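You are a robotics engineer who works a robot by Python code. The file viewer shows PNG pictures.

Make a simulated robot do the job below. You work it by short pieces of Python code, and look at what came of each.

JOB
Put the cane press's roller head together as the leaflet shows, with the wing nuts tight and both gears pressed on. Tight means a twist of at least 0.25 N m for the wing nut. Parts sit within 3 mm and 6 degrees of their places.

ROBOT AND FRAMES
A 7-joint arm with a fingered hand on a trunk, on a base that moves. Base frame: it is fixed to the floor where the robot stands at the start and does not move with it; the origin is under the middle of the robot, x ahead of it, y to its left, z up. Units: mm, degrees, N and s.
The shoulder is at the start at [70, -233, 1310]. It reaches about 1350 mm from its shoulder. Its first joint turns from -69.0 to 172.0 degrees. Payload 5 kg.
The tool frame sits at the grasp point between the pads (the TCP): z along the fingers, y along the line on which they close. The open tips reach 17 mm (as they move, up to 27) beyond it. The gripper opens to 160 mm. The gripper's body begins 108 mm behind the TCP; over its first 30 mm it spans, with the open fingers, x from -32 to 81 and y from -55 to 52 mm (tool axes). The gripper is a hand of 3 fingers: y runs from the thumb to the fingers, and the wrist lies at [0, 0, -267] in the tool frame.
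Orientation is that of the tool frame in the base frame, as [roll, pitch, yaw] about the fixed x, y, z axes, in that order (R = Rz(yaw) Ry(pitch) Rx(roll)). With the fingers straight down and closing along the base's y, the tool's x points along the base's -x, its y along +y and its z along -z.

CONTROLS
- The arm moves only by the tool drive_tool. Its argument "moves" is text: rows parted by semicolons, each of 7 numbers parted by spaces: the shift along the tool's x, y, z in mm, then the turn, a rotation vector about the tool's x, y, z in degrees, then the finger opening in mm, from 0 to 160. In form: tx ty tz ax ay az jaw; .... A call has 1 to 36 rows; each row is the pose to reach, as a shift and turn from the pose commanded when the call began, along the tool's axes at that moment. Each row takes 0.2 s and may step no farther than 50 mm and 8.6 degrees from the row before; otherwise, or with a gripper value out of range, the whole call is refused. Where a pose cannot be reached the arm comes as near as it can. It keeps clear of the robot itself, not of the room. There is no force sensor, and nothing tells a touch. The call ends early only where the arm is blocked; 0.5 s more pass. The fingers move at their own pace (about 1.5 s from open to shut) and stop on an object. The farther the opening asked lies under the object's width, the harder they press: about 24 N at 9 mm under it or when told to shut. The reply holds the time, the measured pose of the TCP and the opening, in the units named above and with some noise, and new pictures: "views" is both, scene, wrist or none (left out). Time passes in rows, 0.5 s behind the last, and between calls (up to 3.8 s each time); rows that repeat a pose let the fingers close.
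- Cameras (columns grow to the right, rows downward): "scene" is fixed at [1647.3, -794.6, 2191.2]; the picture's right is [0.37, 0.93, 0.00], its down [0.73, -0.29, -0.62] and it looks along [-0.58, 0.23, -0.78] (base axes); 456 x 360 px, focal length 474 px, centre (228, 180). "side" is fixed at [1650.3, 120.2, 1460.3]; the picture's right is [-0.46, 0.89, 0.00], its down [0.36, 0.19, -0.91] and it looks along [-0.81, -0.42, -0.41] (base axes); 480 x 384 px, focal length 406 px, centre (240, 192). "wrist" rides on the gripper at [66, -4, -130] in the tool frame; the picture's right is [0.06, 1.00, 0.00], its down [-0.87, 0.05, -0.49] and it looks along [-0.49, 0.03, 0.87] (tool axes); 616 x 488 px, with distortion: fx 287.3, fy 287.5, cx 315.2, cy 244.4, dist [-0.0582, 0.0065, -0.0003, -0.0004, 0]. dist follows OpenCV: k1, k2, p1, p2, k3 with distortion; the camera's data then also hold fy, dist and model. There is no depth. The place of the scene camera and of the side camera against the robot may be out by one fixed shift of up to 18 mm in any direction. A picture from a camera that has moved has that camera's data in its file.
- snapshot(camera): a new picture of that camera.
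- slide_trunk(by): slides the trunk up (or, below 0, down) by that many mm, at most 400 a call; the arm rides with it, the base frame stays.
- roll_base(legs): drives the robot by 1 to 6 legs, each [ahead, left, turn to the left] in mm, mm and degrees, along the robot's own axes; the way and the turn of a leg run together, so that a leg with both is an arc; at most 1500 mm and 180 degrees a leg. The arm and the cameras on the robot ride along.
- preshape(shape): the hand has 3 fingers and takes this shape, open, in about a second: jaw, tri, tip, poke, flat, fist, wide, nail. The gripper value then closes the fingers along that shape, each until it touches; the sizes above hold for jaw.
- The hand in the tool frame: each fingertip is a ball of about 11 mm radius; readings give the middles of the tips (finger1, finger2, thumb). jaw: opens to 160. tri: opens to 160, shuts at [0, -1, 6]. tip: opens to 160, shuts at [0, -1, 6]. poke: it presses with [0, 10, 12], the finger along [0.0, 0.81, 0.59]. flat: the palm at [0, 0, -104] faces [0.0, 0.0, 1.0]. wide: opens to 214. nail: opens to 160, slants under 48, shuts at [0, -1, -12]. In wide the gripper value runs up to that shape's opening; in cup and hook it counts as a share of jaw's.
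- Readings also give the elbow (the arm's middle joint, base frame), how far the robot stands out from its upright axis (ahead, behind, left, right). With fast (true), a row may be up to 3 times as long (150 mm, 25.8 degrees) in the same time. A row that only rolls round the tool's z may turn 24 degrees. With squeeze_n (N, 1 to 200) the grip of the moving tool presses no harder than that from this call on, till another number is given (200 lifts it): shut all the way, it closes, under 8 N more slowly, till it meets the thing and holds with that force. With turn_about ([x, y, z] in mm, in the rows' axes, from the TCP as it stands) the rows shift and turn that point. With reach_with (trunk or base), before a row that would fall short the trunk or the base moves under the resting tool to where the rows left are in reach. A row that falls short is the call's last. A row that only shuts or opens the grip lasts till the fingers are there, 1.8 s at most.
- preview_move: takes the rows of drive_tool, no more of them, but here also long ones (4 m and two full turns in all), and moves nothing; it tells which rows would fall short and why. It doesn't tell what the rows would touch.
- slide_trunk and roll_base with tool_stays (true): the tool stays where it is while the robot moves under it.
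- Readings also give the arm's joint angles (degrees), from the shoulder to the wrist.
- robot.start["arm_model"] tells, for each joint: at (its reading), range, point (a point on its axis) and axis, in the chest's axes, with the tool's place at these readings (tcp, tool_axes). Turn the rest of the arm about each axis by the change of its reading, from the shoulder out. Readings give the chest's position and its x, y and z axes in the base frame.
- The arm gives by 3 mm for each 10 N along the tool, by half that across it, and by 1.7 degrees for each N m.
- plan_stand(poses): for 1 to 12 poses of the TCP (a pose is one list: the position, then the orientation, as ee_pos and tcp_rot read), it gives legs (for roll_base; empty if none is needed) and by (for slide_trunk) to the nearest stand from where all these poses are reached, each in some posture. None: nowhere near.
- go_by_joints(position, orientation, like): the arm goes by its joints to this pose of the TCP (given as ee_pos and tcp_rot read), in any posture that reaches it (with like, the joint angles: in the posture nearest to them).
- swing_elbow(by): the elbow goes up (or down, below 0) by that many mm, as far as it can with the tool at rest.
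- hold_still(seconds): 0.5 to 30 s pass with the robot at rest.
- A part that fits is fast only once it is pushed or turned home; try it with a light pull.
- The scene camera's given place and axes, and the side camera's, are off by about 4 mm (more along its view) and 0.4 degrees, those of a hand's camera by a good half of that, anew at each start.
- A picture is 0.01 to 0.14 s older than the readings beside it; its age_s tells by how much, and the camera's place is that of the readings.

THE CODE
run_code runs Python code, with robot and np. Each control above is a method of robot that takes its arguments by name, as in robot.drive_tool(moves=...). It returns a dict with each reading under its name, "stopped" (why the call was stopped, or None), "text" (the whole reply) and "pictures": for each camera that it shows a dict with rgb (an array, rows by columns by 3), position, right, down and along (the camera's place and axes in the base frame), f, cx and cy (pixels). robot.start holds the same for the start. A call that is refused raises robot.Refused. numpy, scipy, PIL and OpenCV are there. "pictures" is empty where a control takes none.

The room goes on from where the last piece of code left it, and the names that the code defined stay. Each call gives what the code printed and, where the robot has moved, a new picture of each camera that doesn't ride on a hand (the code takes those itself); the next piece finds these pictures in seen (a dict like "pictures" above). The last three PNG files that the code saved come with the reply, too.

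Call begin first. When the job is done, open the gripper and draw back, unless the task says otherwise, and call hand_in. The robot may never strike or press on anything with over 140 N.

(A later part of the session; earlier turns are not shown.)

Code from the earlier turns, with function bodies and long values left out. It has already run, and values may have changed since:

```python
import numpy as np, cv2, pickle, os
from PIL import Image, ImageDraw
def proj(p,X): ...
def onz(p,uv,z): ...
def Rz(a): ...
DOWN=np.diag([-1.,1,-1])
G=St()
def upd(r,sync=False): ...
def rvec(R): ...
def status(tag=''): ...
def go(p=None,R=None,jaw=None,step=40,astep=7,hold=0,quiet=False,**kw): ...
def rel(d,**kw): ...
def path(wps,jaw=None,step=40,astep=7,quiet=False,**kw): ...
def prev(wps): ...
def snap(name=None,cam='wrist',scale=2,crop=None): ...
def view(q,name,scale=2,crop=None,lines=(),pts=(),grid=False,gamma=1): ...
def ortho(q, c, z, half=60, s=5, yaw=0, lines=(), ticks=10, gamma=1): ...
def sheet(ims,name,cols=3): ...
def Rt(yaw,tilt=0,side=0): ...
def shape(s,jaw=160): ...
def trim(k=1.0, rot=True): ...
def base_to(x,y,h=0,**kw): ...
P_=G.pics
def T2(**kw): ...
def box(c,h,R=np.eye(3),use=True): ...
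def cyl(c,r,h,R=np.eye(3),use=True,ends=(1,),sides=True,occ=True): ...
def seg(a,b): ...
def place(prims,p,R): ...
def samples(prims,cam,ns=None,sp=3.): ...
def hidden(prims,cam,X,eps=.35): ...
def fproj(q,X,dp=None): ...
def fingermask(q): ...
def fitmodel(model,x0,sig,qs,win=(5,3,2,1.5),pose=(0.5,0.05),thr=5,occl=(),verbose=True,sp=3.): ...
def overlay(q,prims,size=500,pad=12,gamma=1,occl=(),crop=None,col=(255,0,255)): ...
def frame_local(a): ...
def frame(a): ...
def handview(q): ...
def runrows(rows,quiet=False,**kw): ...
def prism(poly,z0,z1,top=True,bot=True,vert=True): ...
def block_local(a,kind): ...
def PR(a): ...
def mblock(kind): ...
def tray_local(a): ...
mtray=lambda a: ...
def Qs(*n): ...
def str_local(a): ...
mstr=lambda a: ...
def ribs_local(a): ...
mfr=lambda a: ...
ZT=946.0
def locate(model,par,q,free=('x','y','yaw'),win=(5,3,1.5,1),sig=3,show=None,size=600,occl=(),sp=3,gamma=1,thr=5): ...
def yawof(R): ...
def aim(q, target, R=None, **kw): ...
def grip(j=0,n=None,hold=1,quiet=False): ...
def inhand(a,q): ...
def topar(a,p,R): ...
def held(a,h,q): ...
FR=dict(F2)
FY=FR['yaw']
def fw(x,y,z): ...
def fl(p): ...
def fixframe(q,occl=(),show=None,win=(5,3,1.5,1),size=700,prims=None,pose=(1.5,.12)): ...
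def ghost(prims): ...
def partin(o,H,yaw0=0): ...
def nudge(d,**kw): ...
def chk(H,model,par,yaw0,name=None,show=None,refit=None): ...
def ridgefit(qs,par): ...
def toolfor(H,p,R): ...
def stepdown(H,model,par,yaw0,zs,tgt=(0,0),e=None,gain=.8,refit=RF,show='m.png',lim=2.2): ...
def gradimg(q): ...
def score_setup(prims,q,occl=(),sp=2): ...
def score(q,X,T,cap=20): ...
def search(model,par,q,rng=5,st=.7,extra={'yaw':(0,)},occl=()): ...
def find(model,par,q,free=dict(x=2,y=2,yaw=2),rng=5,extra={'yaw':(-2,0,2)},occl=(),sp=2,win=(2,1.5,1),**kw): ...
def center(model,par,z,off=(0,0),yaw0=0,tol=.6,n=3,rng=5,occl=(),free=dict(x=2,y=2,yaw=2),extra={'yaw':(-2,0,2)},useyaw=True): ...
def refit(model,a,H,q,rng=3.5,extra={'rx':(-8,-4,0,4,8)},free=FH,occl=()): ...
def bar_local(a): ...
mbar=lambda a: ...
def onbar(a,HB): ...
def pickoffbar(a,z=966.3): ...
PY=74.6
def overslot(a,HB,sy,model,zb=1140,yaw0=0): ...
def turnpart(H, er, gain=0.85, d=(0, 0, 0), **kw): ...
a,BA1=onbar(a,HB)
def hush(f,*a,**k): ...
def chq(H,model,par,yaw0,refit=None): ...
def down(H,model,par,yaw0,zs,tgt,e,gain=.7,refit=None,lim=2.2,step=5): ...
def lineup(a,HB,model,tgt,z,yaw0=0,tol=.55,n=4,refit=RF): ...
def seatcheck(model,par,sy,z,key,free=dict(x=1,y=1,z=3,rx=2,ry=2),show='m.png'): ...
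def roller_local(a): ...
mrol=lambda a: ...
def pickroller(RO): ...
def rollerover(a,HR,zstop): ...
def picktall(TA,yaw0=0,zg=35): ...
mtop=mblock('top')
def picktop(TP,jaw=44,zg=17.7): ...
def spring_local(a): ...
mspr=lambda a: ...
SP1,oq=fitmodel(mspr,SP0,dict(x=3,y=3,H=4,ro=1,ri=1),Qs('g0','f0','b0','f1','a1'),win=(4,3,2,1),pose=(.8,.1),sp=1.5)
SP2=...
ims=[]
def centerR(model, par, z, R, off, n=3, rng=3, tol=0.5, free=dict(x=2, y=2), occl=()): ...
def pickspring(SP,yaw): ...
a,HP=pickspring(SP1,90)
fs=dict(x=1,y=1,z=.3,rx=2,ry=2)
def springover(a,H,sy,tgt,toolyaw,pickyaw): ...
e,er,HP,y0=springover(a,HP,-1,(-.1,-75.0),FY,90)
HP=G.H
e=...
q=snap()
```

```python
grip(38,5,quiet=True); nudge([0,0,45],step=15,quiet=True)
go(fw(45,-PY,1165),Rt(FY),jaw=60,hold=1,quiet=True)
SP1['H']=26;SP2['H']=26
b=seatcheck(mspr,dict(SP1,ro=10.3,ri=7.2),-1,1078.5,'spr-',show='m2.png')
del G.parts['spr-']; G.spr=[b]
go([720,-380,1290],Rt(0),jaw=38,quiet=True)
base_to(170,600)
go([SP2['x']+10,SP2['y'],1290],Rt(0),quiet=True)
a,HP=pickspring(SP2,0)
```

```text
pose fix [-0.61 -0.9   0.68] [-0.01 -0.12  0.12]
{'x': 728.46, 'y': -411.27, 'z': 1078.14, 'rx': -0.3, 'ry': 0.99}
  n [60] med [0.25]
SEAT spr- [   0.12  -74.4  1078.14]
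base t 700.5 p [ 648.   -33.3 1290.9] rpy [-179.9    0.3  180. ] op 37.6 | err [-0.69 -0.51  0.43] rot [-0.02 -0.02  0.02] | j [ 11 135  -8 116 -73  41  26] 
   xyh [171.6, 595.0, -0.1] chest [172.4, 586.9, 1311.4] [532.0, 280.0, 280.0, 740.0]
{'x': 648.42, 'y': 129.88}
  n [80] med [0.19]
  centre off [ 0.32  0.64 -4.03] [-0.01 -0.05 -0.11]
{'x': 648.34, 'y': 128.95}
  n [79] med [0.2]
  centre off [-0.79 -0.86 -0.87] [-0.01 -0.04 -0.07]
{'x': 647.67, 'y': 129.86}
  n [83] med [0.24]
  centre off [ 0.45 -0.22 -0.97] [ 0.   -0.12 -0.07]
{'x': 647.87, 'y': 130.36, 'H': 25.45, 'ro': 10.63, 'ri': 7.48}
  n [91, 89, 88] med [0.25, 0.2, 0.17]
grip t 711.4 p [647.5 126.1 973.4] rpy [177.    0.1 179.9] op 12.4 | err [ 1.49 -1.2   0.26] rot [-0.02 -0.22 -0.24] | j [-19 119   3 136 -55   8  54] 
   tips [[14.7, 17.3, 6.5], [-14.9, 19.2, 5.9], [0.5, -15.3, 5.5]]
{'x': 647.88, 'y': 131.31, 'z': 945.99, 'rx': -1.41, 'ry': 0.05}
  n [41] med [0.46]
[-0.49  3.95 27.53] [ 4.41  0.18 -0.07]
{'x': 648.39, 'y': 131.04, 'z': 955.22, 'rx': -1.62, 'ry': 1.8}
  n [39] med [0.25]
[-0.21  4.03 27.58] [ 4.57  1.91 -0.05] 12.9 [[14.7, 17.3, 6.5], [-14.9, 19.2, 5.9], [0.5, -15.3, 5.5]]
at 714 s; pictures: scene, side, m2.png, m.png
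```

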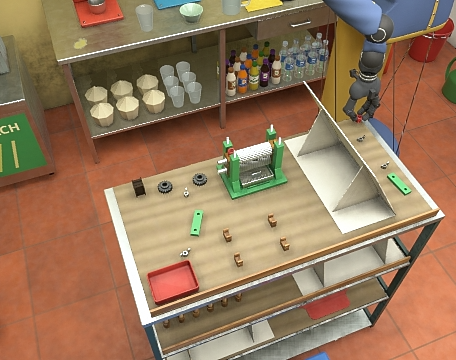

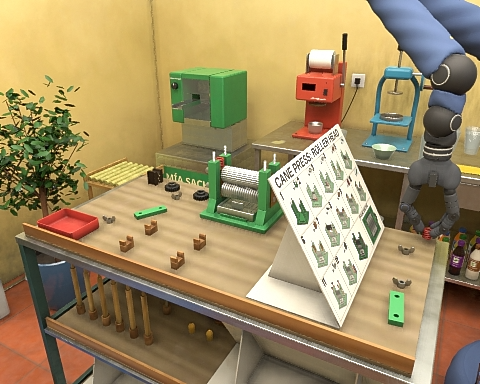

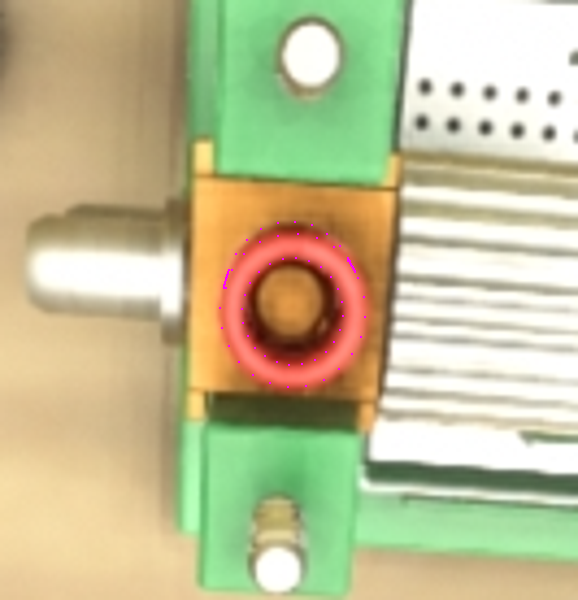

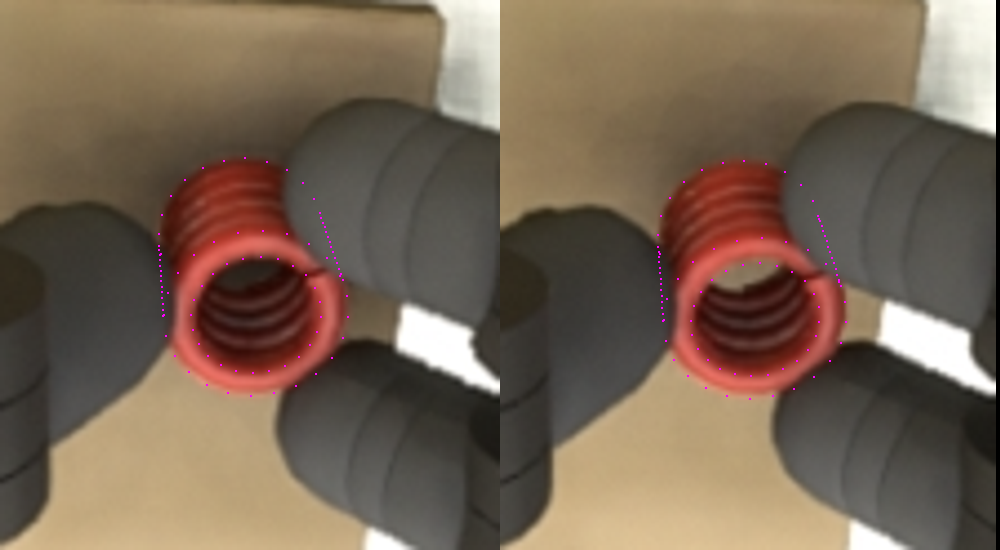

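```python
a.update(H=25.8,ro=10.35,ri=7.3)
q=snap(); a=locate(mspr,held(a,HP,q),q,free=dict(x=2,y=2,z=.4,rx=3,ry=3),win=(3,2,1),sp=1.5); HP=inhand(a,q); print(HP[0],rvec(HP[1]@DOWN))
go([660,126,1295],step=25,quiet=True)
go([660,10,1295],step=25,quiet=True)
base_to(250,250)
go([730,-290,1200],step=20,quiet=True)
fs=dict(x=1,y=1,z=.3,rx=1,ry=.7)
e,er,HP,y0=springover(a,HP,1,(.2,74.7),FY,0)
```

```text
{'x': 648.1, 'y': 130.94, 'z': 955.22, 'rx': -2.08, 'ry': 1.58}
  n [39] med [0.15]
[ 0.08  3.93 27.58] [ 5.03  1.69 -0.06]
base t 722.5 p [ 742.7 -329.7 1295.7] rpy [ 177.     0.1 -179.8] op 12.9 | err [-0.68 -0.36 -0.19] rot [ 0.01  0.05 -0.06] | j [ 10 134  -3 118 -72  44  30] 
   xyh [253.6, 253.1, 0.4] chest [254.0, 244.1, 1311.0] [546.0, 280.0, 280.0, 744.0]
  part [   1.44   72.64 1149.67] tilt [ 0.41 -0.34  0.22] | inhand [-0.15  3.82 27.56] op 12.2 dz 0.1
  part [   1.04   73.92 1121.3 ] tilt [ 0.89 -0.58  0.19] | inhand [-0.29  4.03 27.57] op 12.2 dz 1.4
  part [   1.1    74.1  1121.31] tilt [ 1.29 -0.75  0.19] | inhand [-0.34  4.18 27.58] op 12.2 dz 1.4
  part [   0.2    75.03 1100.07] tilt [ 0.87 -0.28  0.21] | inhand [-0.41  4.34 27.58] op 12.2 dz 1.4
  part [   0.33   75.19 1100.25] tilt [ 1.22 -0.4   0.17] | inhand [-0.42  4.48 27.55] op 12.2 dz 1.5
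  part [   0.79   75.37 1094.03] tilt [ 0.37 -0.41  0.08] | inhand [-0.35  4.51 27.52] op 12.2 dz 2.0
  part [   0.24   74.98 1093.92] tilt [ 0.62 -0.36  0.05] | inhand [-0.35  4.53 27.5 ] op 12.3 dz 2.4
at 730 s; pictures: scene, side, m.png
```

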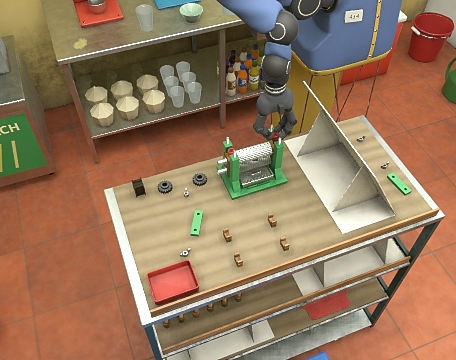

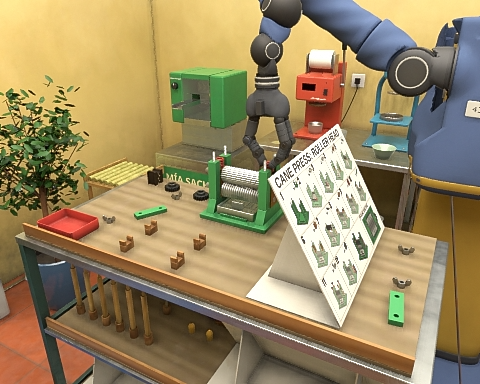

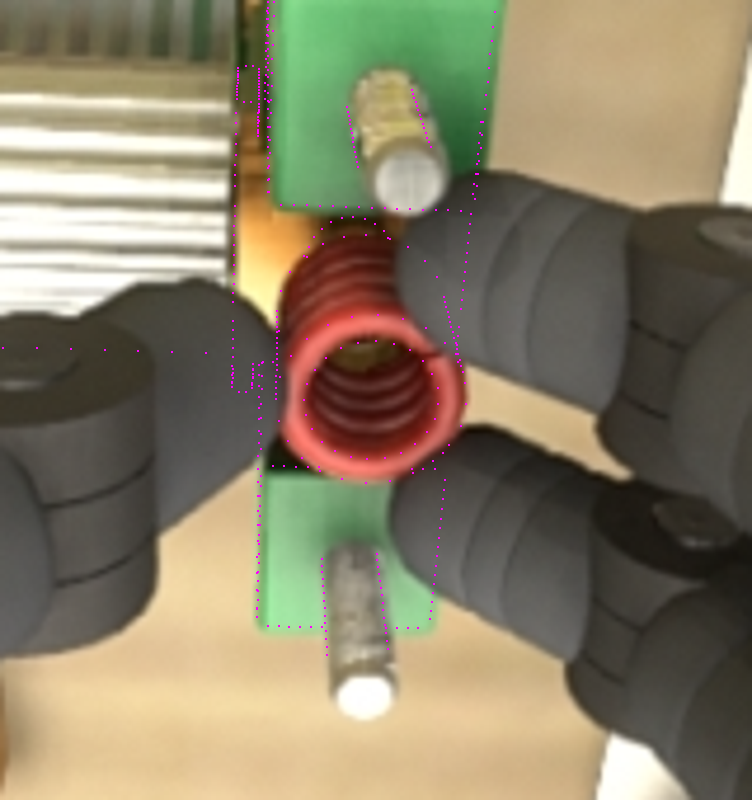

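```python
grip(17,5,hold=4,quiet=True)
q=snap(); im=view(q,None,3.5,(240,150,400,320))
grip(38,5,quiet=True); nudge([0,0,45],step=15,quiet=True)
go(fw(45,PY-5,1165),Rt(FY),jaw=60,hold=1,quiet=True)
b=seatcheck(mspr,dict(SP1,ro=10.3,ri=7.2),1,1078.5,'spr+',show='m.png')
del G.parts['spr+']; G.spr.append(b)
sheet([im,Image.open('m.png')],'m.png')
```

```text
pose fix [ 0.08 -1.09 -0.21] [ 0.01 -0.08  0.12]
{'x': 730.67, 'y': -262.6, 'z': 1077.69, 'rx': -0.61, 'ry': 0.99}
  n [68] med [0.31]
SEAT spr+ [  -0.     74.29 1077.69]
at 736 s; pictures: scene, side, m.png
```

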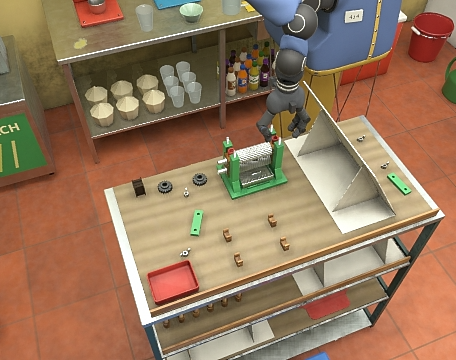

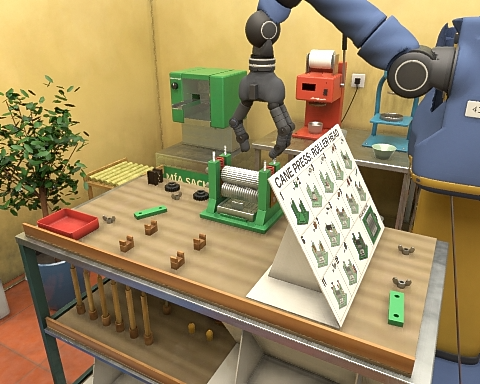

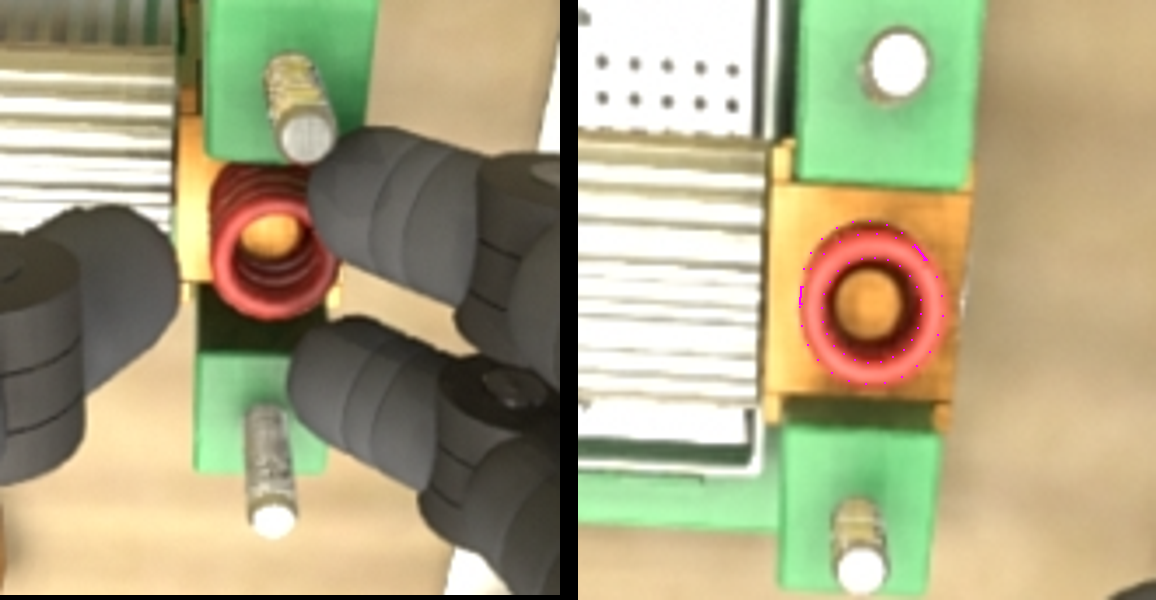

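```python
G.extra=G.extra+sum([ghost(mspr(s)) for s in G.spr],[])
go([BA1['x'],BA1['y'],1165],Rt(BA1['yaw']),quiet=True)
shape('nail'); grip(38,quiet=True)
go([BA1['x'],BA1['y'],1040],quiet=True); trim(.9)
go([BA1['x'],BA1['y'],980],step=15,hold=1,quiet=True)
a,q=center(mbar,BA1,965,off=(0,-.6),n=2)
a,q=center(mbar,a,952,off=(0,-.6),n=2,rng=1.4)
for i in range(5):
    rel([0,0,-1.8],quiet=True,hold=1); q=snap(); print(round(G.cp[2],1),q['P'][2].round(1),(q['P'][2]-G.cp[2]).round(1))
view(q,'m.png',2.5,(150,100,470,380),gamma=.7)
```

```text
{'x': 842.9, 'y': -573.34, 'yaw': -29.32}
  n [141] med [0.16]
  centre off [  0.09   0.87 -14.76] -0.3
{'x': 843.12, 'y': -574.11, 'yaw': -29.36}
  n [141] med [0.26]
  centre off [-0.08 -0.06 -1.91] 0.19
{'x': 843.12, 'y': -574.1, 'yaw': -29.35}
  n [141] med [0.26]
  centre off [ -0.08  -0.05 -14.91] 0.2
{'x': 842.84, 'y': -573.12, 'yaw': -29.31}
  n [139] med [0.28]
  centre off [-0.54 -0.62 -1.97] 0.22
953.0 951.9 -1.0
951.2 949.9 -1.2
949.4 948.7 -0.7
947.6 947.2 -0.4
945.8 945.0 -0.8
at 750 s; pictures: scene, side, m.png
```

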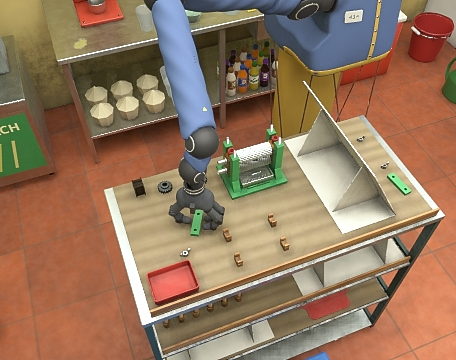

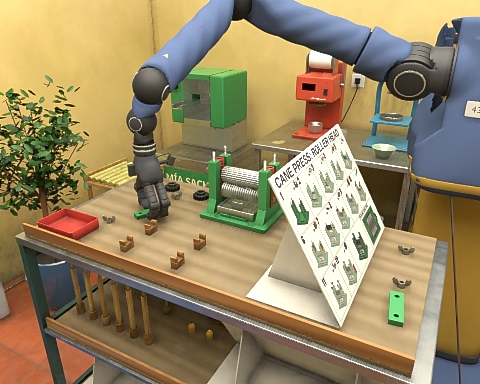

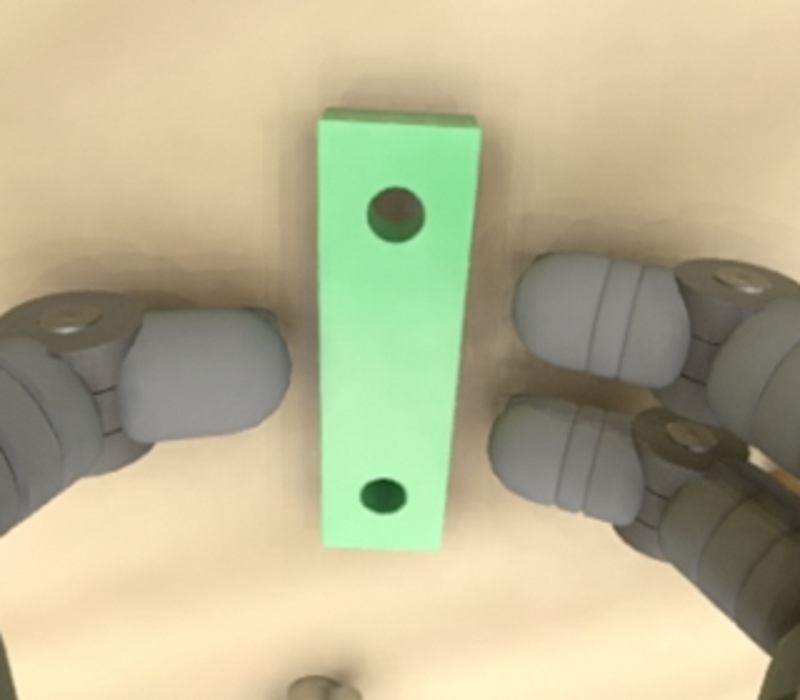

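```python
for i in range(4):
    rel([0,0,-1.2],quiet=True,hold=1); q=snap(); dz=q['P'][2]-G.cp[2]; print(round(G.cp[2],1),q['P'][2].round(1),dz.round(1),q['tips'][:,2])
    if dz>.7: break
grip(0,8,hold=3)
fb=dict(x=2,y=2,z=1,yaw=2,rx=4,ry=2)
q=snap(); a,HB=refit(mbar,a,inhand(a,q),q,free=fb,extra={'rx':(0,)},rng=2.8)
ims=[overlay(q,mbar(a),600,pad=40,gamma=.7)]
rel([0,0,10],step=5,hold=6,quiet=True)
q=snap(); a,HB=refit(mbar,a,HB,q,free=fb,extra={'rx':(-8,0,8)},rng=2.8)
sheet(ims+[overlay(q,mbar(a),600,pad=40,gamma=.7)],'m.png')
```

```text
944.6 944.9 0.4 [-12.4 -11.8 -13.1]
943.4 944.0 0.6 [-12.4 -11.8 -13.1]
942.2 943.7 1.5 [-12.4 -11.8 -13.1]
grip t 752.9 p [ 843.1 -572.9  941.7] rpy [180.   -0.1 150.5] op 22.6 | err [-0.13  0.71 -0.48] rot [-0.02 -0.03 -0.32] | j [-25 115  -6  91 -57  21  42] 
   tips [[14.4, 20.7, -12.3], [-15.6, 19.8, -11.6], [0.2, -24.8, -13.6]]
{'x': 842.93, 'y': -573.8, 'z': 945.52, 'yaw': -29.34, 'rx': 0.39, 'ry': 0.33}
  n [118] med [0.19]
  inhand [-0.2  -1.18 -3.62] [0.4  0.22 0.16] 22.6 [[14.4, 20.7, -12.3], [-15.6, 19.8, -11.6], [0.2, -24.8, -13.6]]
{'x': 842.83, 'y': -574.93, 'z': 954.72, 'yaw': -29.33, 'rx': -0.92, 'ry': 0.28}
  n [114] med [0.2]
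  inhand [-0.22 -1.29 -3.41] [-1.    0.27  0.16] 21.3 [[14.4, 20.7, -12.3], [-15.6, 19.8, -11.6], [0.5, -23.5, -14.1]]
at 755 s; pictures: scene, side, m.png
```

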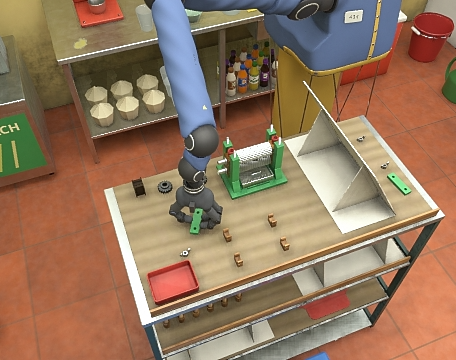

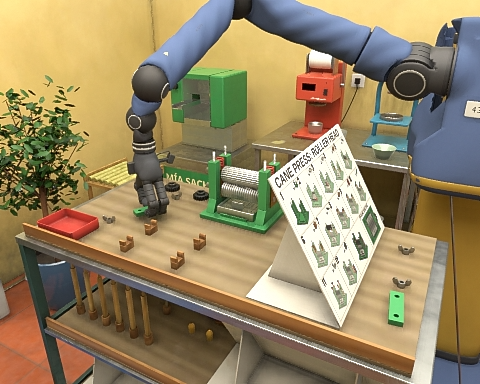

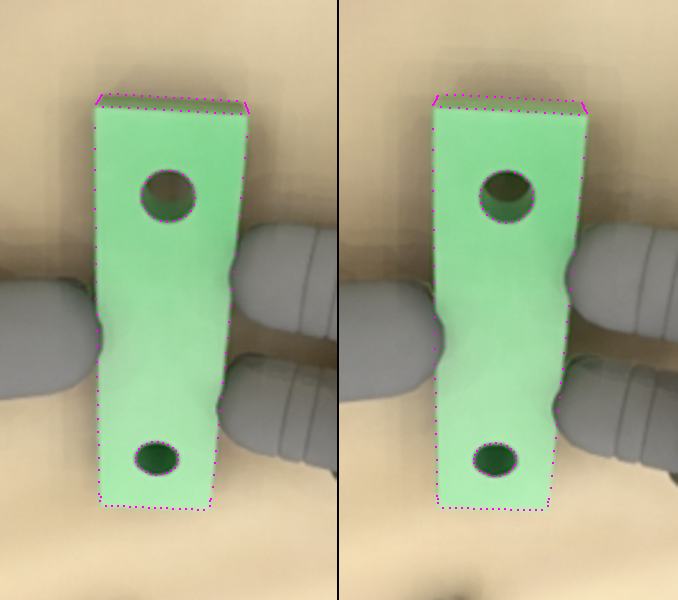

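```python
upd(robot.hold_still(seconds=4)); q=snap(); a,HB=refit(mbar,a,HB,q,free=fb,extra={'rx':(0,)},rng=.7)
assert HB[0][2]<-2.6
fbi=dict(x=1,y=1,z=.5,yaw=1,rx=2,ry=1)
def barover(a,HB,sy):
    go(np.r_[G.cp[:2],max(1160,G.cp[2])],step=18,quiet=True)
    pt,Rt_=toolfor(HB,fw(0,sy*PY,1158),Rz(FY))
    go(pt,Rt_,step=18,hold=1,quiet=True); trim(.8)
    e,er,HB=lineup(a,HB,mbar,(0,sy*PY),1142,0,n=2,refit=fbi)
    e,er,HB=lineup(a,HB,mbar,(0,sy*PY),1132.5,0,n=5,tol=.4,refit=fbi)
    overlay(G.o,frame(FR)+mbar(held(a,G.H,G.o)),900,crop=[220,110,410,350]).save('m.png')
    return e,er,HB
e,er,HB=barover(a,HB,-1)
```

```text
{'x': 842.73, 'y': -575.09, 'z': 954.26, 'yaw': -29.37, 'rx': 1.34, 'ry': 0.23}
  n [115] med [0.2]
  inhand [-0.22 -1.48 -2.96] [1.27 0.22 0.12] 20.8 [[14.8, 19.0, -11.5], [-14.7, 18.8, -11.4], [0.0, -25.0, -12.2]]
  part [   1.12  -71.78 1159.37] tilt [-0.55  1.07 -0.39] | inhand [-0.2  -1.22 -2.86] op 20.6 dz 0.7
  part [   0.51  -75.77 1141.29] tilt [-0.66 -0.6  -0.51] | inhand [-0.26 -1.26 -3.07] op 20.4 dz -0.2
  part [   0.53  -75.81 1141.32] tilt [-0.94 -0.62 -0.53] | inhand [-0.27 -1.32 -3.08] op 20.4 dz -0.2
  part [   0.21  -74.79 1132.09] tilt [-0.43 -0.14  0.19] | inhand [-0.25 -1.37 -3.06] op 20.4 dz -0.6
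at 766 s; pictures: scene, side, m.png
```

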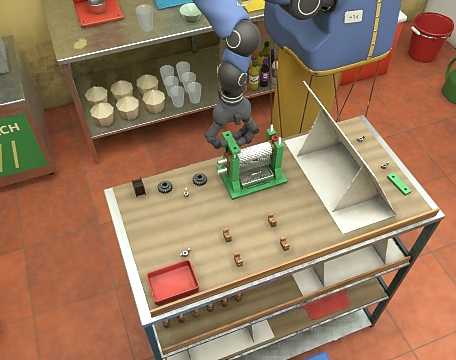

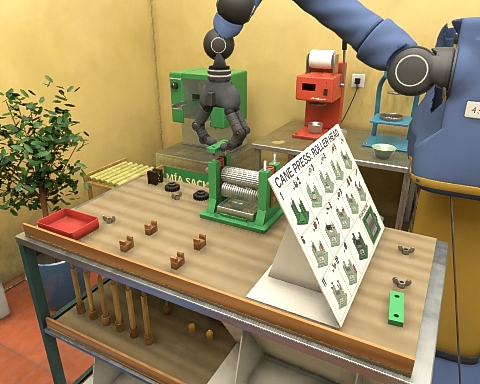

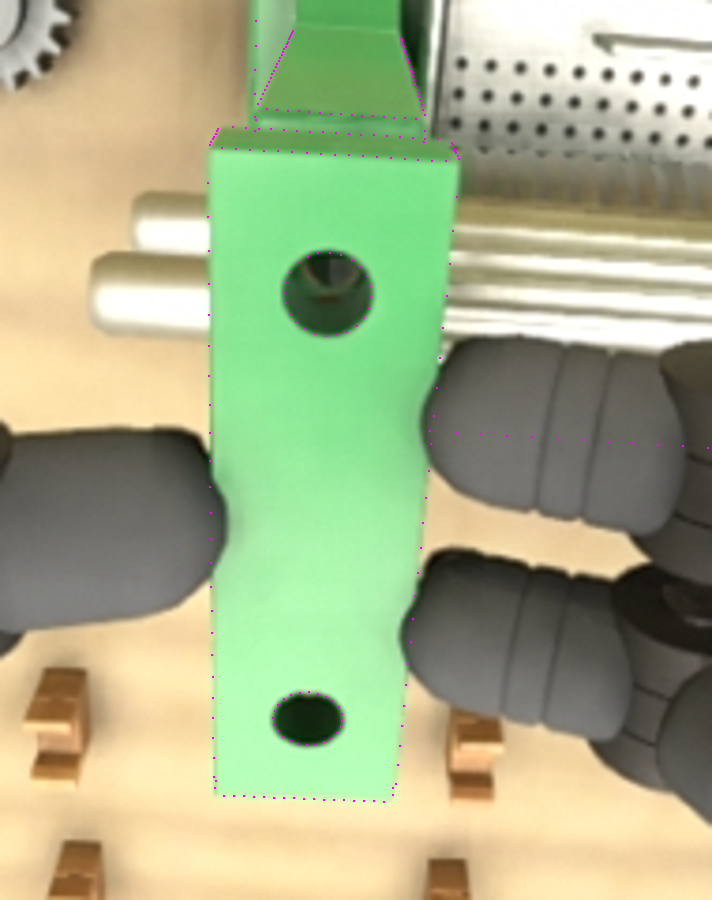

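```python
e,er=down(HB,mbar,a,0,[1129,1126,1121,1113,1107,1104.5,1103],(0,-PY),e,refit=fbi,gain=.5,lim=1.8)
overlay(G.o,frame(FR)+mbar(held(a,G.H,G.o)),600,crop=[220,110,410,350]).save('m.png')
```

```text
part [   0.77  -74.74 1130.03] tilt [-0.71 -0.21  0.15] | inhand [-0.3  -1.42 -3.04] op 20.4 dz 0.5
  part [   0.06  -74.64 1124.97] tilt [-0.64 -0.41  0.05] | inhand [-0.39 -1.43 -2.91] op 20.4 dz -0.4
  part [  -0.67  -75.45 1121.04] tilt [ 1.25 -0.77 -0.24] | inhand [-0.23 -1.63 -3.14] op 20.4 dz -0.6
  part [   0.28  -74.58 1113.33] tilt [ 1.18 -0.15  0.17] | inhand [-0.17 -1.52 -2.89] op 20.5 dz -0.0
  part [   0.18  -74.38 1107.2 ] tilt [ 1.17 -0.22  0.05] | inhand [-0.15 -1.47 -2.93] op 20.4 dz 0.1
  part [  -0.19  -74.16 1105.89] tilt [-0.18 -0.03 -0.14] | inhand [-0.21 -1.59 -3.21] op 20.5 dz 1.3
  part [   0.1   -74.23 1104.95] tilt [-0.59 -0.21  0.01] | inhand [-0.39 -1.59 -3.36] op 21.3 dz 3.1
HELD UP by 1.9534709321726496
at 771 s; pictures: scene, side, m.png
```

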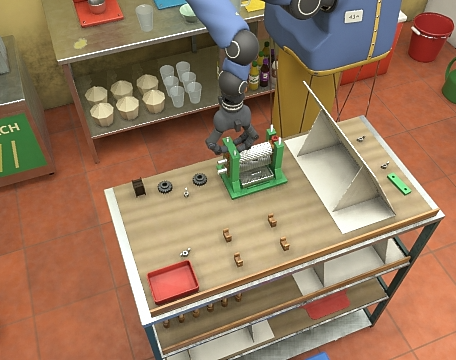

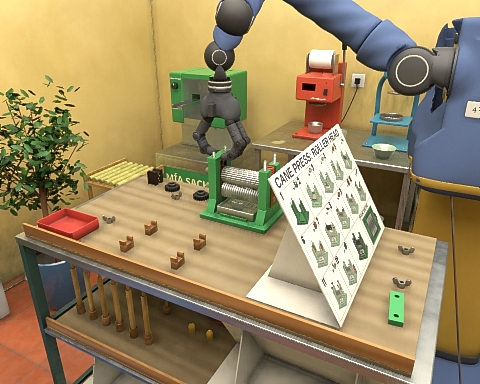

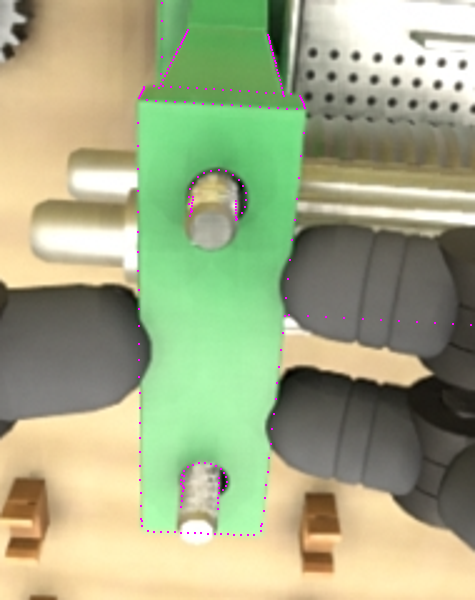

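```python
nudge([0,0,2],quiet=True); grip(38,8,quiet=True,hold=1); nudge([0,0,45],step=12,quiet=True,hold=1)
q=snap(); bp=dict(BA1,x=fw(0,-PY,0)[0],y=fw(0,-PY,0)[1],z=1104.8,yaw=FY,rx=0,ry=0); o=fixframe(q,ghost(mbar(bp)))
BF1=locate(mbar,bp,o,free=dict(x=1,y=1,z=1,yaw=1,rx=1,ry=1),win=(2,1.5,1),occl=ghost(frame(FR)),sp=2); print(fl(PR(BF1)[0]))
G.extra=G.extra+ghost(mbar(BF1))
BA2,oq=fitmodel(mbar,search(mbar,dict(BA1,x=950,y=100,yaw=0),P_['c0'],rng=16,st=2,extra={'yaw':range(-12,13,3)}),dict(x=2,y=2,yaw=3),Qs('c0','c1','c2','c5','c7','c8','c9','l0'),win=(3,2,1),pose=(.8,.1),sp=2)
go([780,-380,1290],Rt(0),quiet=True)
base_to(250,620)
go([BA2['x']-30,BA2['y'],1290],Rt(BA2['yaw']),quiet=True)
def pickbar(B):
    go([B['x'],B['y'],1040],quiet=True); trim(.9)
    go([B['x'],B['y'],980],step=15,hold=1,quiet=True)
    a,q=hush(center,mbar,B,965,off=(0,-.6),n=2)
    a,q=center(mbar,a,950,off=(0,-.6),n=3,rng=1.4)
    rel([0,0,945.5-q['P'][2]],quiet=True,hold=1); q=snap(); d0=q['P'][2]-G.cp[2]
    for i in range(4):
        rel([0,0,-1.2],quiet=True,hold=1); q=snap(); dz=q['P'][2]-G.cp[2]-d0; print(round(G.cp[2],1),q['P'][2].round(1),dz.round(1))
        if G.cp[2]+d0<942: break
    grip(0,8,hold=3)
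    q=snap(); a,HB=refit(mbar,a,inhand(a,q),q,free=fb,extra={'rx':(0,)},rng=2.8)
    rel([0,0,10],step=5,hold=6,quiet=True)
    q=snap(); a,HB=refit(mbar,a,HB,q,free=fb,extra={'rx':(-8,0,8)},rng=2.8)
    overlay(q,mbar(a),600,pad=40,gamma=.7).save('m.png'); return a,HB
a,HB=pickbar(BA2)
```

```text
pose fix [0.74 0.61 0.92] [-0.01  0.01  0.13]
{'x': 728.51, 'y': -411.17, 'z': 1104.91, 'yaw': -0.68, 'rx': -0.17, 'ry': 0.09}
  n [117] med [0.34]
[   0.17  -74.3  1104.91]
{'x': 951.5, 'y': 101.32, 'yaw': 6.58}
  n [164, 151, 163, 168, 169, 159, 144, 165] med [0.16, 0.1, 0.11, 0.22, 0.18, 0.1, 0.08, 0.15]
base t 779.1 p [ 772.4  -19.8 1287.6] rpy [-179.9   -0.1  179.9] op 35.9 | err [-0.41 -0.55  0.02] rot [-0.    0.04  0.  ] | j [  4 136  -5 112 -70  42  26] 
   xyh [249.3, 611.2, 0.3] chest [250.2, 604.3, 1311.6] [580.0, 280.0, 280.0, 729.0]
{'x': 953.07, 'y': 102.03, 'yaw': 6.57}
  n [141] med [0.2]
  centre off [  0.67  -0.16 -18.67] 0.11
{'x': 951.43, 'y': 103.02, 'yaw': 6.45}
  n [141] med [0.22]
  centre off [-0.21 -0.08 -2.54] -0.04
{'x': 952.36, 'y': 102.63, 'yaw': 6.43}
  n [140] med [0.25]
  centre off [ 0.01 -0.02 -0.82] -0.04
941.9 943.3 -1.0
940.7 942.8 -0.3
939.5 943.2 1.3
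grip t 790.6 p [950.2 102.9 942.2] rpy [-179.9    0.  -173.6] op 24.4 | err [-1.1   1.63  2.74] rot [-0.13  0.02 -0.25] | j [-46 132  19 107 -50  17  41] 
   tips [[15.5, 21.0, -12.5], [-15.1, 21.5, -12.7], [0.3, -23.6, -13.9]]
{'x': 951.29, 'y': 102.18, 'z': 946.01, 'yaw': 6.34, 'rx': -0.0, 'ry': 0.26}
  n [112] med [0.19]
  inhand [-0.08 -0.38 -4.07] [ 0.02  0.31 -0.1 ] 24.4 [[15.5, 21.0, -12.5], [-15.1, 21.5, -12.7], [0.3, -23.6, -13.9]]
{'x': 951.12, 'y': 101.93, 'z': 954.14, 'yaw': 6.45, 'rx': -0.09, 'ry': 0.08}
  n [107] med [0.18]
  inhand [-0.11 -0.86 -3.14] [-0.05  0.21 -0.02] 22.1 [[14.5, 19.8, -12.5], [-14.4, 19.1, -12.1], [0.0, -24.6, -13.3]]
at 792 s; pictures: scene, side, m.png
```

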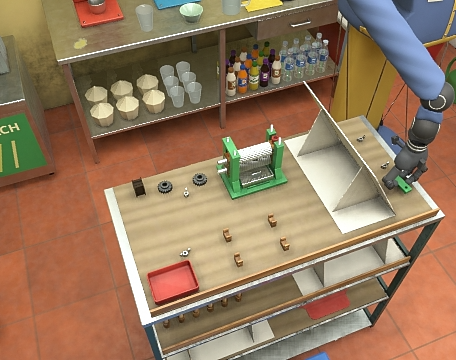

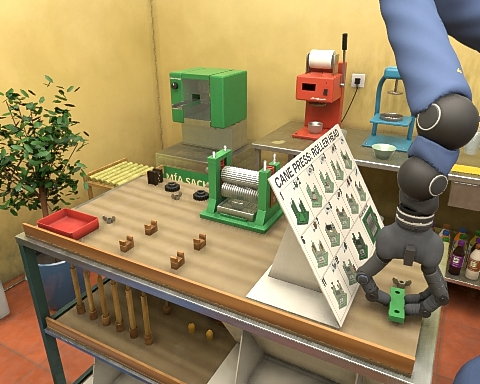

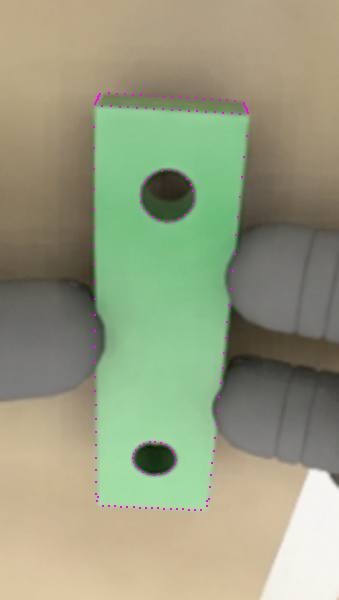

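```python
upd(robot.hold_still(seconds=5)); q=snap(); a,HB=refit(mbar,a,HB,q,free=fb,extra={'rx':(0,)},rng=.7)
assert HB[0][2]<-2.5
wps=[([930,100,1250],Rt(5)),([740,-270,1250],Rt(0)),([731,-263,1175],Rt(0))]
t=prev(wps+[([731,-263,1100],Rt(0))]); print(t); assert t.startswith('every')
path(wps,step=20,quiet=True)
e,er,HB=barover(a,HB,1); status()
```

```text
{'x': 951.11, 'y': 101.95, 'z': 953.91, 'yaw': 6.47, 'rx': 0.01, 'ry': -0.06}
  n [110] med [0.19]
  inhand [-0.2  -0.86 -2.96] [ 0.05  0.07 -0.01] 22.1 [[14.5, 19.8, -12.5], [-14.4, 19.1, -12.1], [0.0, -24.6, -13.3]]
every row is in reach
fingertips at the last pose, as now bent (base frame): [[715.0, -241.0, 1114.0], [745.0, -241.0, 1114.0], [730.0, -285.0, 1115.0]]
  part [  -0.57   76.74 1158.55] tilt [-0.08  0.3  -0.16] | inhand [-0.16 -0.96 -2.94] op 21.0 dz -1.5
  part [   0.63   74.76 1141.9 ] tilt [ 0.32  0.36 -0.09] | inhand [-0.16 -0.95 -2.91] op 21.0 dz -1.5
  part [   0.7    74.77 1141.88] tilt [ 0.57  0.37 -0.1 ] | inhand [-0.19 -0.92 -2.85] op 21.0 dz -1.5
  part [   0.68   74.87 1133.09] tilt [ 0.07  0.11 -0.33] | inhand [-0.15 -0.78 -2.89] op 21.0 dz -1.0
  part [   0.28   74.11 1132.11] tilt [ 0.04  0.04 -0.35] | inhand [-0.24 -0.8  -2.78] op 21.0 dz -1.2
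  part [  -0.08   74.42 1131.76] tilt [ 0.01  0.02 -0.33] | inhand [-0.25 -0.8  -2.7 ] op 21.0 dz -1.9
 t 812.7 p [ 728.8 -259.9 1131.1] rpy [-179.2    0.   179.3] op 21.0 | err [0.51 0.52 0.15] rot [-0.14 -0.13  0.  ] | j [  4 125 -27  96 -64  31   4]
at 813 s; pictures: scene, side, m.png
```

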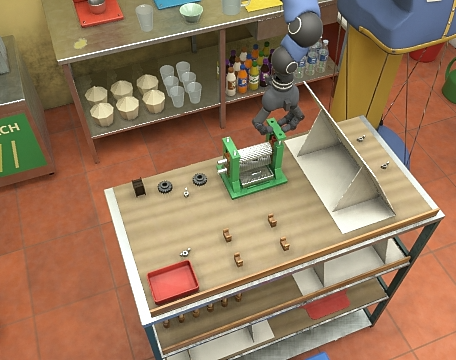

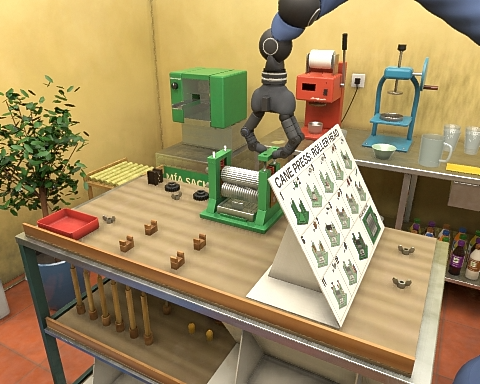

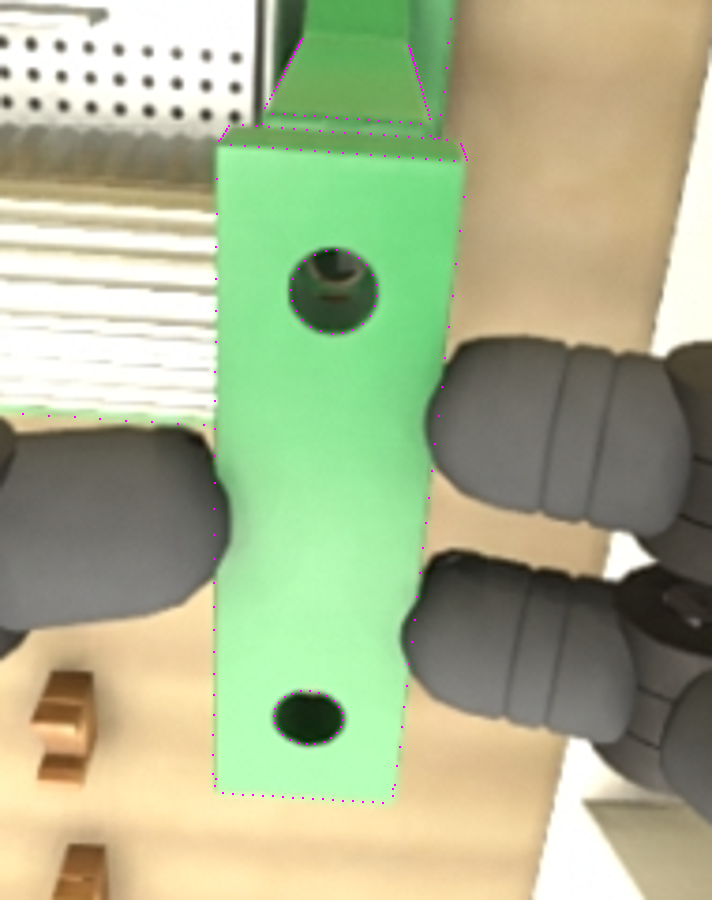

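```python
e,er=down(HB,mbar,a,0,[1129,1126,1121,1113,1107,1104.5,1103.5],(0,PY),e,refit=fbi,gain=.5,lim=1.8)
assert e[2]<1106.5
nudge([0,0,1.2],quiet=True); grip(38,8,quiet=True,hold=1); nudge([0,0,45],step=12,quiet=True,hold=1)
q=snap('bars',scale=0); bp=dict(BA1,x=fw(0,PY,0)[0],y=fw(0,PY,0)[1],z=1104.8,yaw=FY,rx=0,ry=0); o=fixframe(q,ghost(mbar(bp)))
BF2=locate(mbar,bp,o,free=dict(x=1,y=1,z=1,yaw=1,rx=1,ry=1),win=(2,1.5,1),occl=ghost(frame(FR)),sp=2); print(fl(PR(BF2)[0]))
G.extra=G.extra+ghost(mbar(BF2))
view(o,'m2.png',2,(130,40,480,340))
ims=[]
for n,X in [('l0',(735,100,955)),('l0',(872,100,955)),('p1',None),('m1',(726,-568,955)),('g1',(726,-568,955)),('g2',(934,-643,955))]:
    if X is None: continue
    qq=P_[n]; uv=proj(qq,X)[0]; ims.append(view(qq,None,6,(uv[0]-35,uv[1]-35,uv[0]+35,uv[1]+35)))
ims.append(view(P_['l6'],None,9,(225,105,270,150)).rotate(180))
sheet(ims,'m.png',3)
```

```text
part [  -0.4    74.94 1129.58] tilt [-0.18 -0.12 -0.32] | inhand [-0.33 -0.86 -2.63] op 21.0 dz -1.3
  part [  -0.05   73.91 1126.37] tilt [ 0.35  0.   -0.15] | inhand [-0.31 -0.86 -2.62] op 21.0 dz -0.9
  part [  -0.17   74.55 1120.99] tilt [-0.   -0.05 -0.21] | inhand [-0.33 -0.91 -2.69] op 21.0 dz -1.0
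  part [  -0.01   73.68 1112.84] tilt [-0.11 -0.07 -0.17] | inhand [-0.34 -1.01 -2.51] op 21.0 dz -0.9
  part [  -0.16   74.75 1106.43] tilt [-0.01 -0.11 -0.44] | inhand [-0.34 -0.81 -2.54] op 20.4 dz -1.5
  part [   0.19   75.02 1105.2 ] tilt [-1.39 -0.34 -0.31] | inhand [-0.21 -0.57 -2.74] op 20.3 dz -1.0
  part [  -0.16   74.55 1104.21] tilt [-0.61  0.02 -0.11] | inhand [-0.31 -0.54 -2.37] op 20.6 dz 0.0
  pose fix [ 0.7  -0.59 -1.08] [-0.06  0.    0.11]
{'x': 730.65, 'y': -261.9, 'z': 1103.77, 'yaw': -0.8, 'rx': 0.01, 'ry': 0.33}
  n [114] med [0.26]
[  -0.04   74.99 1103.77]
at 821 s; pictures: scene, side, m2.png, m.png
```

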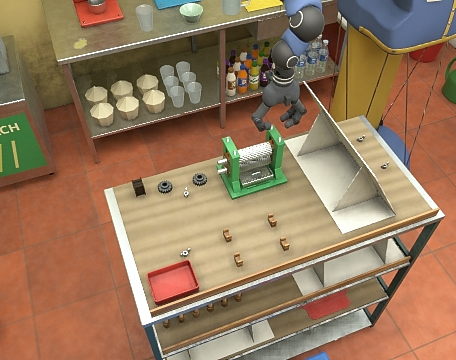

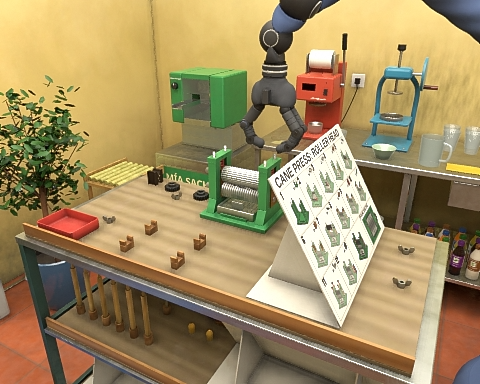

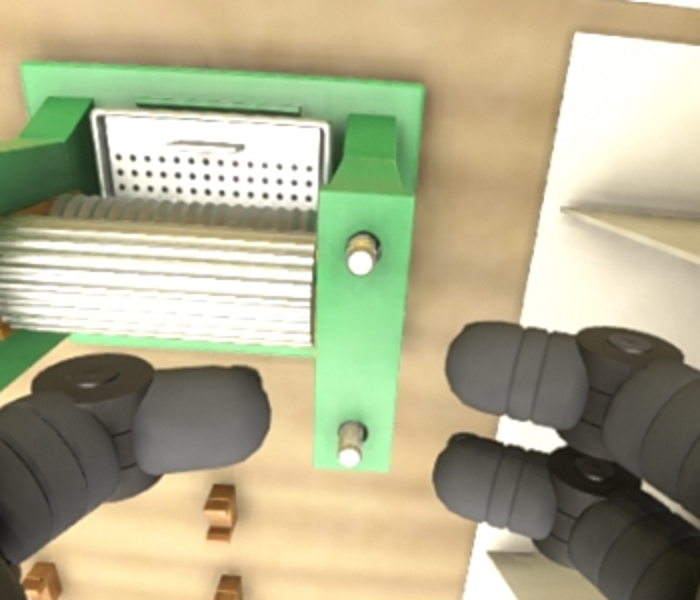

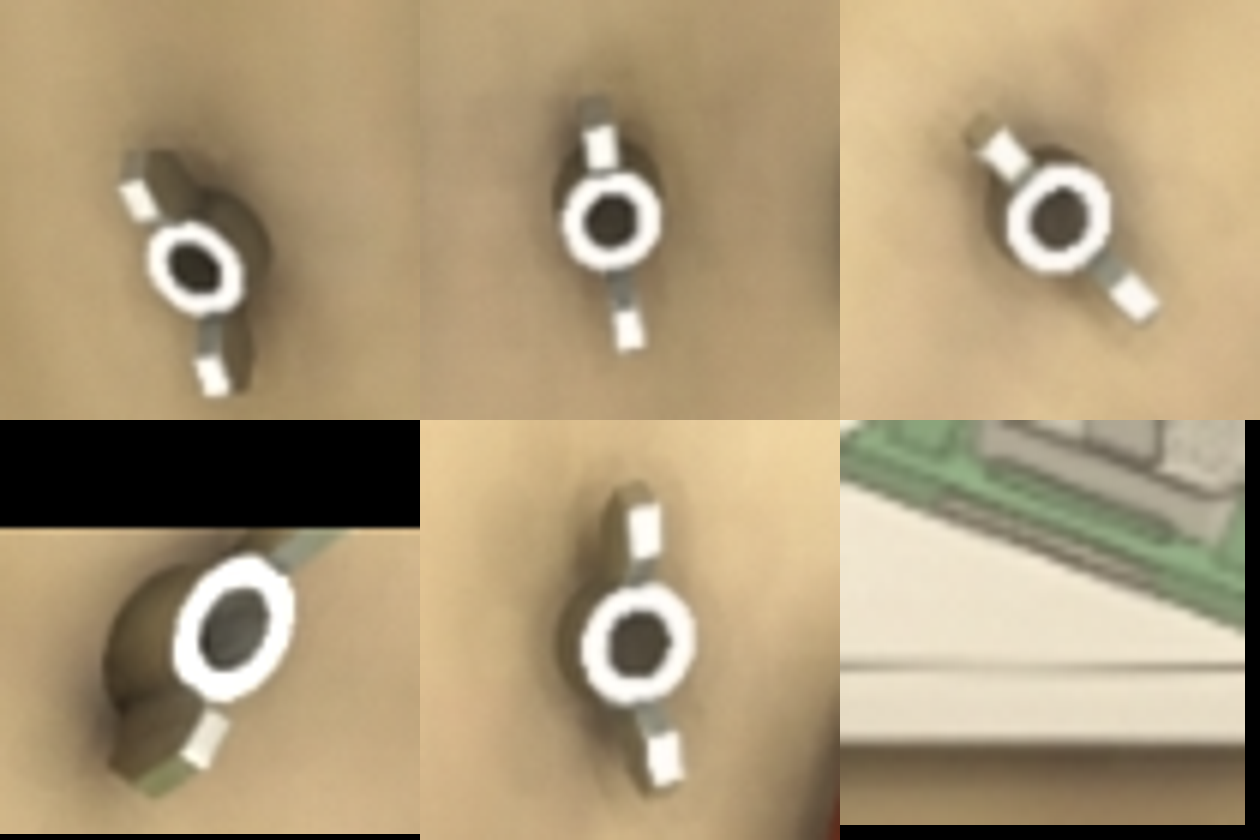

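```python
def nut_local(a):
    pr=[cyl([0,0,a['H']/2],a['rt'],a['H']/2,ends=(1,),sides=False),cyl([0,0,a['H']/2],a['rb'],a['H']/2,ends=(1,),sides=False,occ=False),cyl([0,0,.05],a['r0'],.05,ends=(-1,),sides=False,occ=False)]
    t=a['t']
    for s in(-1,1):
        P=[(a['rt']+.6,a['H']+1),(a['w1'],a['zw']),(a['w2'],a['zw']),(a['w3'],a['z3']),(a['r0']+1,a['z4'])]
        for u in(-1,1):
            for i in range(4): pr.append(seg([s*P[i][0],u*t,P[i][1]],[s*P[i+1][0],u*t,P[i+1][1]]))
        for i in(1,2,3): pr.append(seg([s*P[i][0],-t,P[i][1]],[s*P[i][0],t,P[i][1]]))
        pr.append(box([s*(a['w1']+a['w2'])/2,0,(a['zw']+9)/2],[(a['w2']-a['w1'])/2-.1,t-.1,(a['zw']-9)/2-.1],use=False))
        pr.append(box([s*9.5,0,9],[2.5,t-.1,4],use=False))
    return pr
mnut=lambda a: place(nut_local(a),*PR(a))
N0=dict(z=ZT,H=11,rt=7,rb=4,r0=8,t=1.8,w1=11,w2=16,zw=20,w3=19,z3=14,z4=2.5)
def nutinit(q,x,y,rng=6): return search(mnut,dict(N0,x=x,y=y,yaw=0),q,rng=rng,st=1,extra={'yaw':range(0,180,6)})
sgN=dict(x=2,y=2,yaw=4,H=2,rt=1,rb=.5,r0=1,t=.4,w1=1,w2=1,zw=2,w3=1.5,z3=2,z4=2)
NU2,oq=fitmodel(mnut,nutinit(P_['g2'],934,-643,3),sgN,Qs('g2','g1','g4','g3','g0','r0'),win=(2.5,1.5,1),pose=(.7,.05),sp=1.2)
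ims=[overlay(q,mnut(NU2),400) for q in oq[:4]]
N0={k:NU2[k] for k in N0}
NU1,oq=fitmodel(mnut,nutinit(P_['m1'],726,-568,3),dict(x=2,y=2,yaw=4),Qs('m1','g0','f0'),win=(2.5,1.5,1),pose=(.7,.05),sp=1.2); ims.append(overlay(oq[0],mnut(NU1),400))
X3=onz(P_['l0'],(616-1075/2.5,488-915/2.5),957);X4=onz(P_['l0'],(616-695/2.5,488-942/2.5),957);print(X3,X4)
NU3,oq=fitmodel(mnut,nutinit(P_['l0'],X3[0],X3[1],3),dict(x=2,y=2,yaw=4),Qs('l0','c0','c5','c7'),win=(2.5,1.5,1),pose=(.7,.05),sp=1.2); ims.append(overlay(oq[0],mnut(NU3),400))
NU4,oq=fitmodel(mnut,nutinit(P_['l0'],X4[0],X4[1],3),dict(x=2,y=2,yaw=4),Qs('l0','c0','c5','c7'),win=(2.5,1.5,1),pose=(.7,.05),sp=1.2); ims.append(overlay(oq[0],mnut(NU4),400))
sheet(ims,'m.png',4)
```

```text
{'H': 11.14, 'rt': 7.12, 'rb': 3.89, 'r0': 8.41, 't': 1.95, 'w1': 10.4, 'w2': 16.15, 'zw': 19.31, 'w3': 19.09, 'z3': 12.77, 'z4': -0.33, 'x': 933.59, 'y': -642.97, 'yaw': 106.14}
  n [142, 151, 120, 142, 159, 81] med [0.15, 0.24, 0.15, 0.15, 0.28, 0.21]
{'x': 725.14, 'y': -567.75, 'yaw': 159.22}
  n [139, 154, 137] med [0.19, 0.14, 0.22]
[730.42  91.83 957.  ] [868.81  99.53 957.  ]
{'x': 729.63, 'y': 92.6, 'yaw': 95.79}
  n [150, 126, 153, 161] med [0.14, 0.19, 0.18, 0.28]
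{'x': 867.97, 'y': 100.2, 'yaw': 101.24}
  n [112, 149, 160, 151] med [0.12, 0.21, 0.22, 0.25]
at 821 s; pictures: m.png
```

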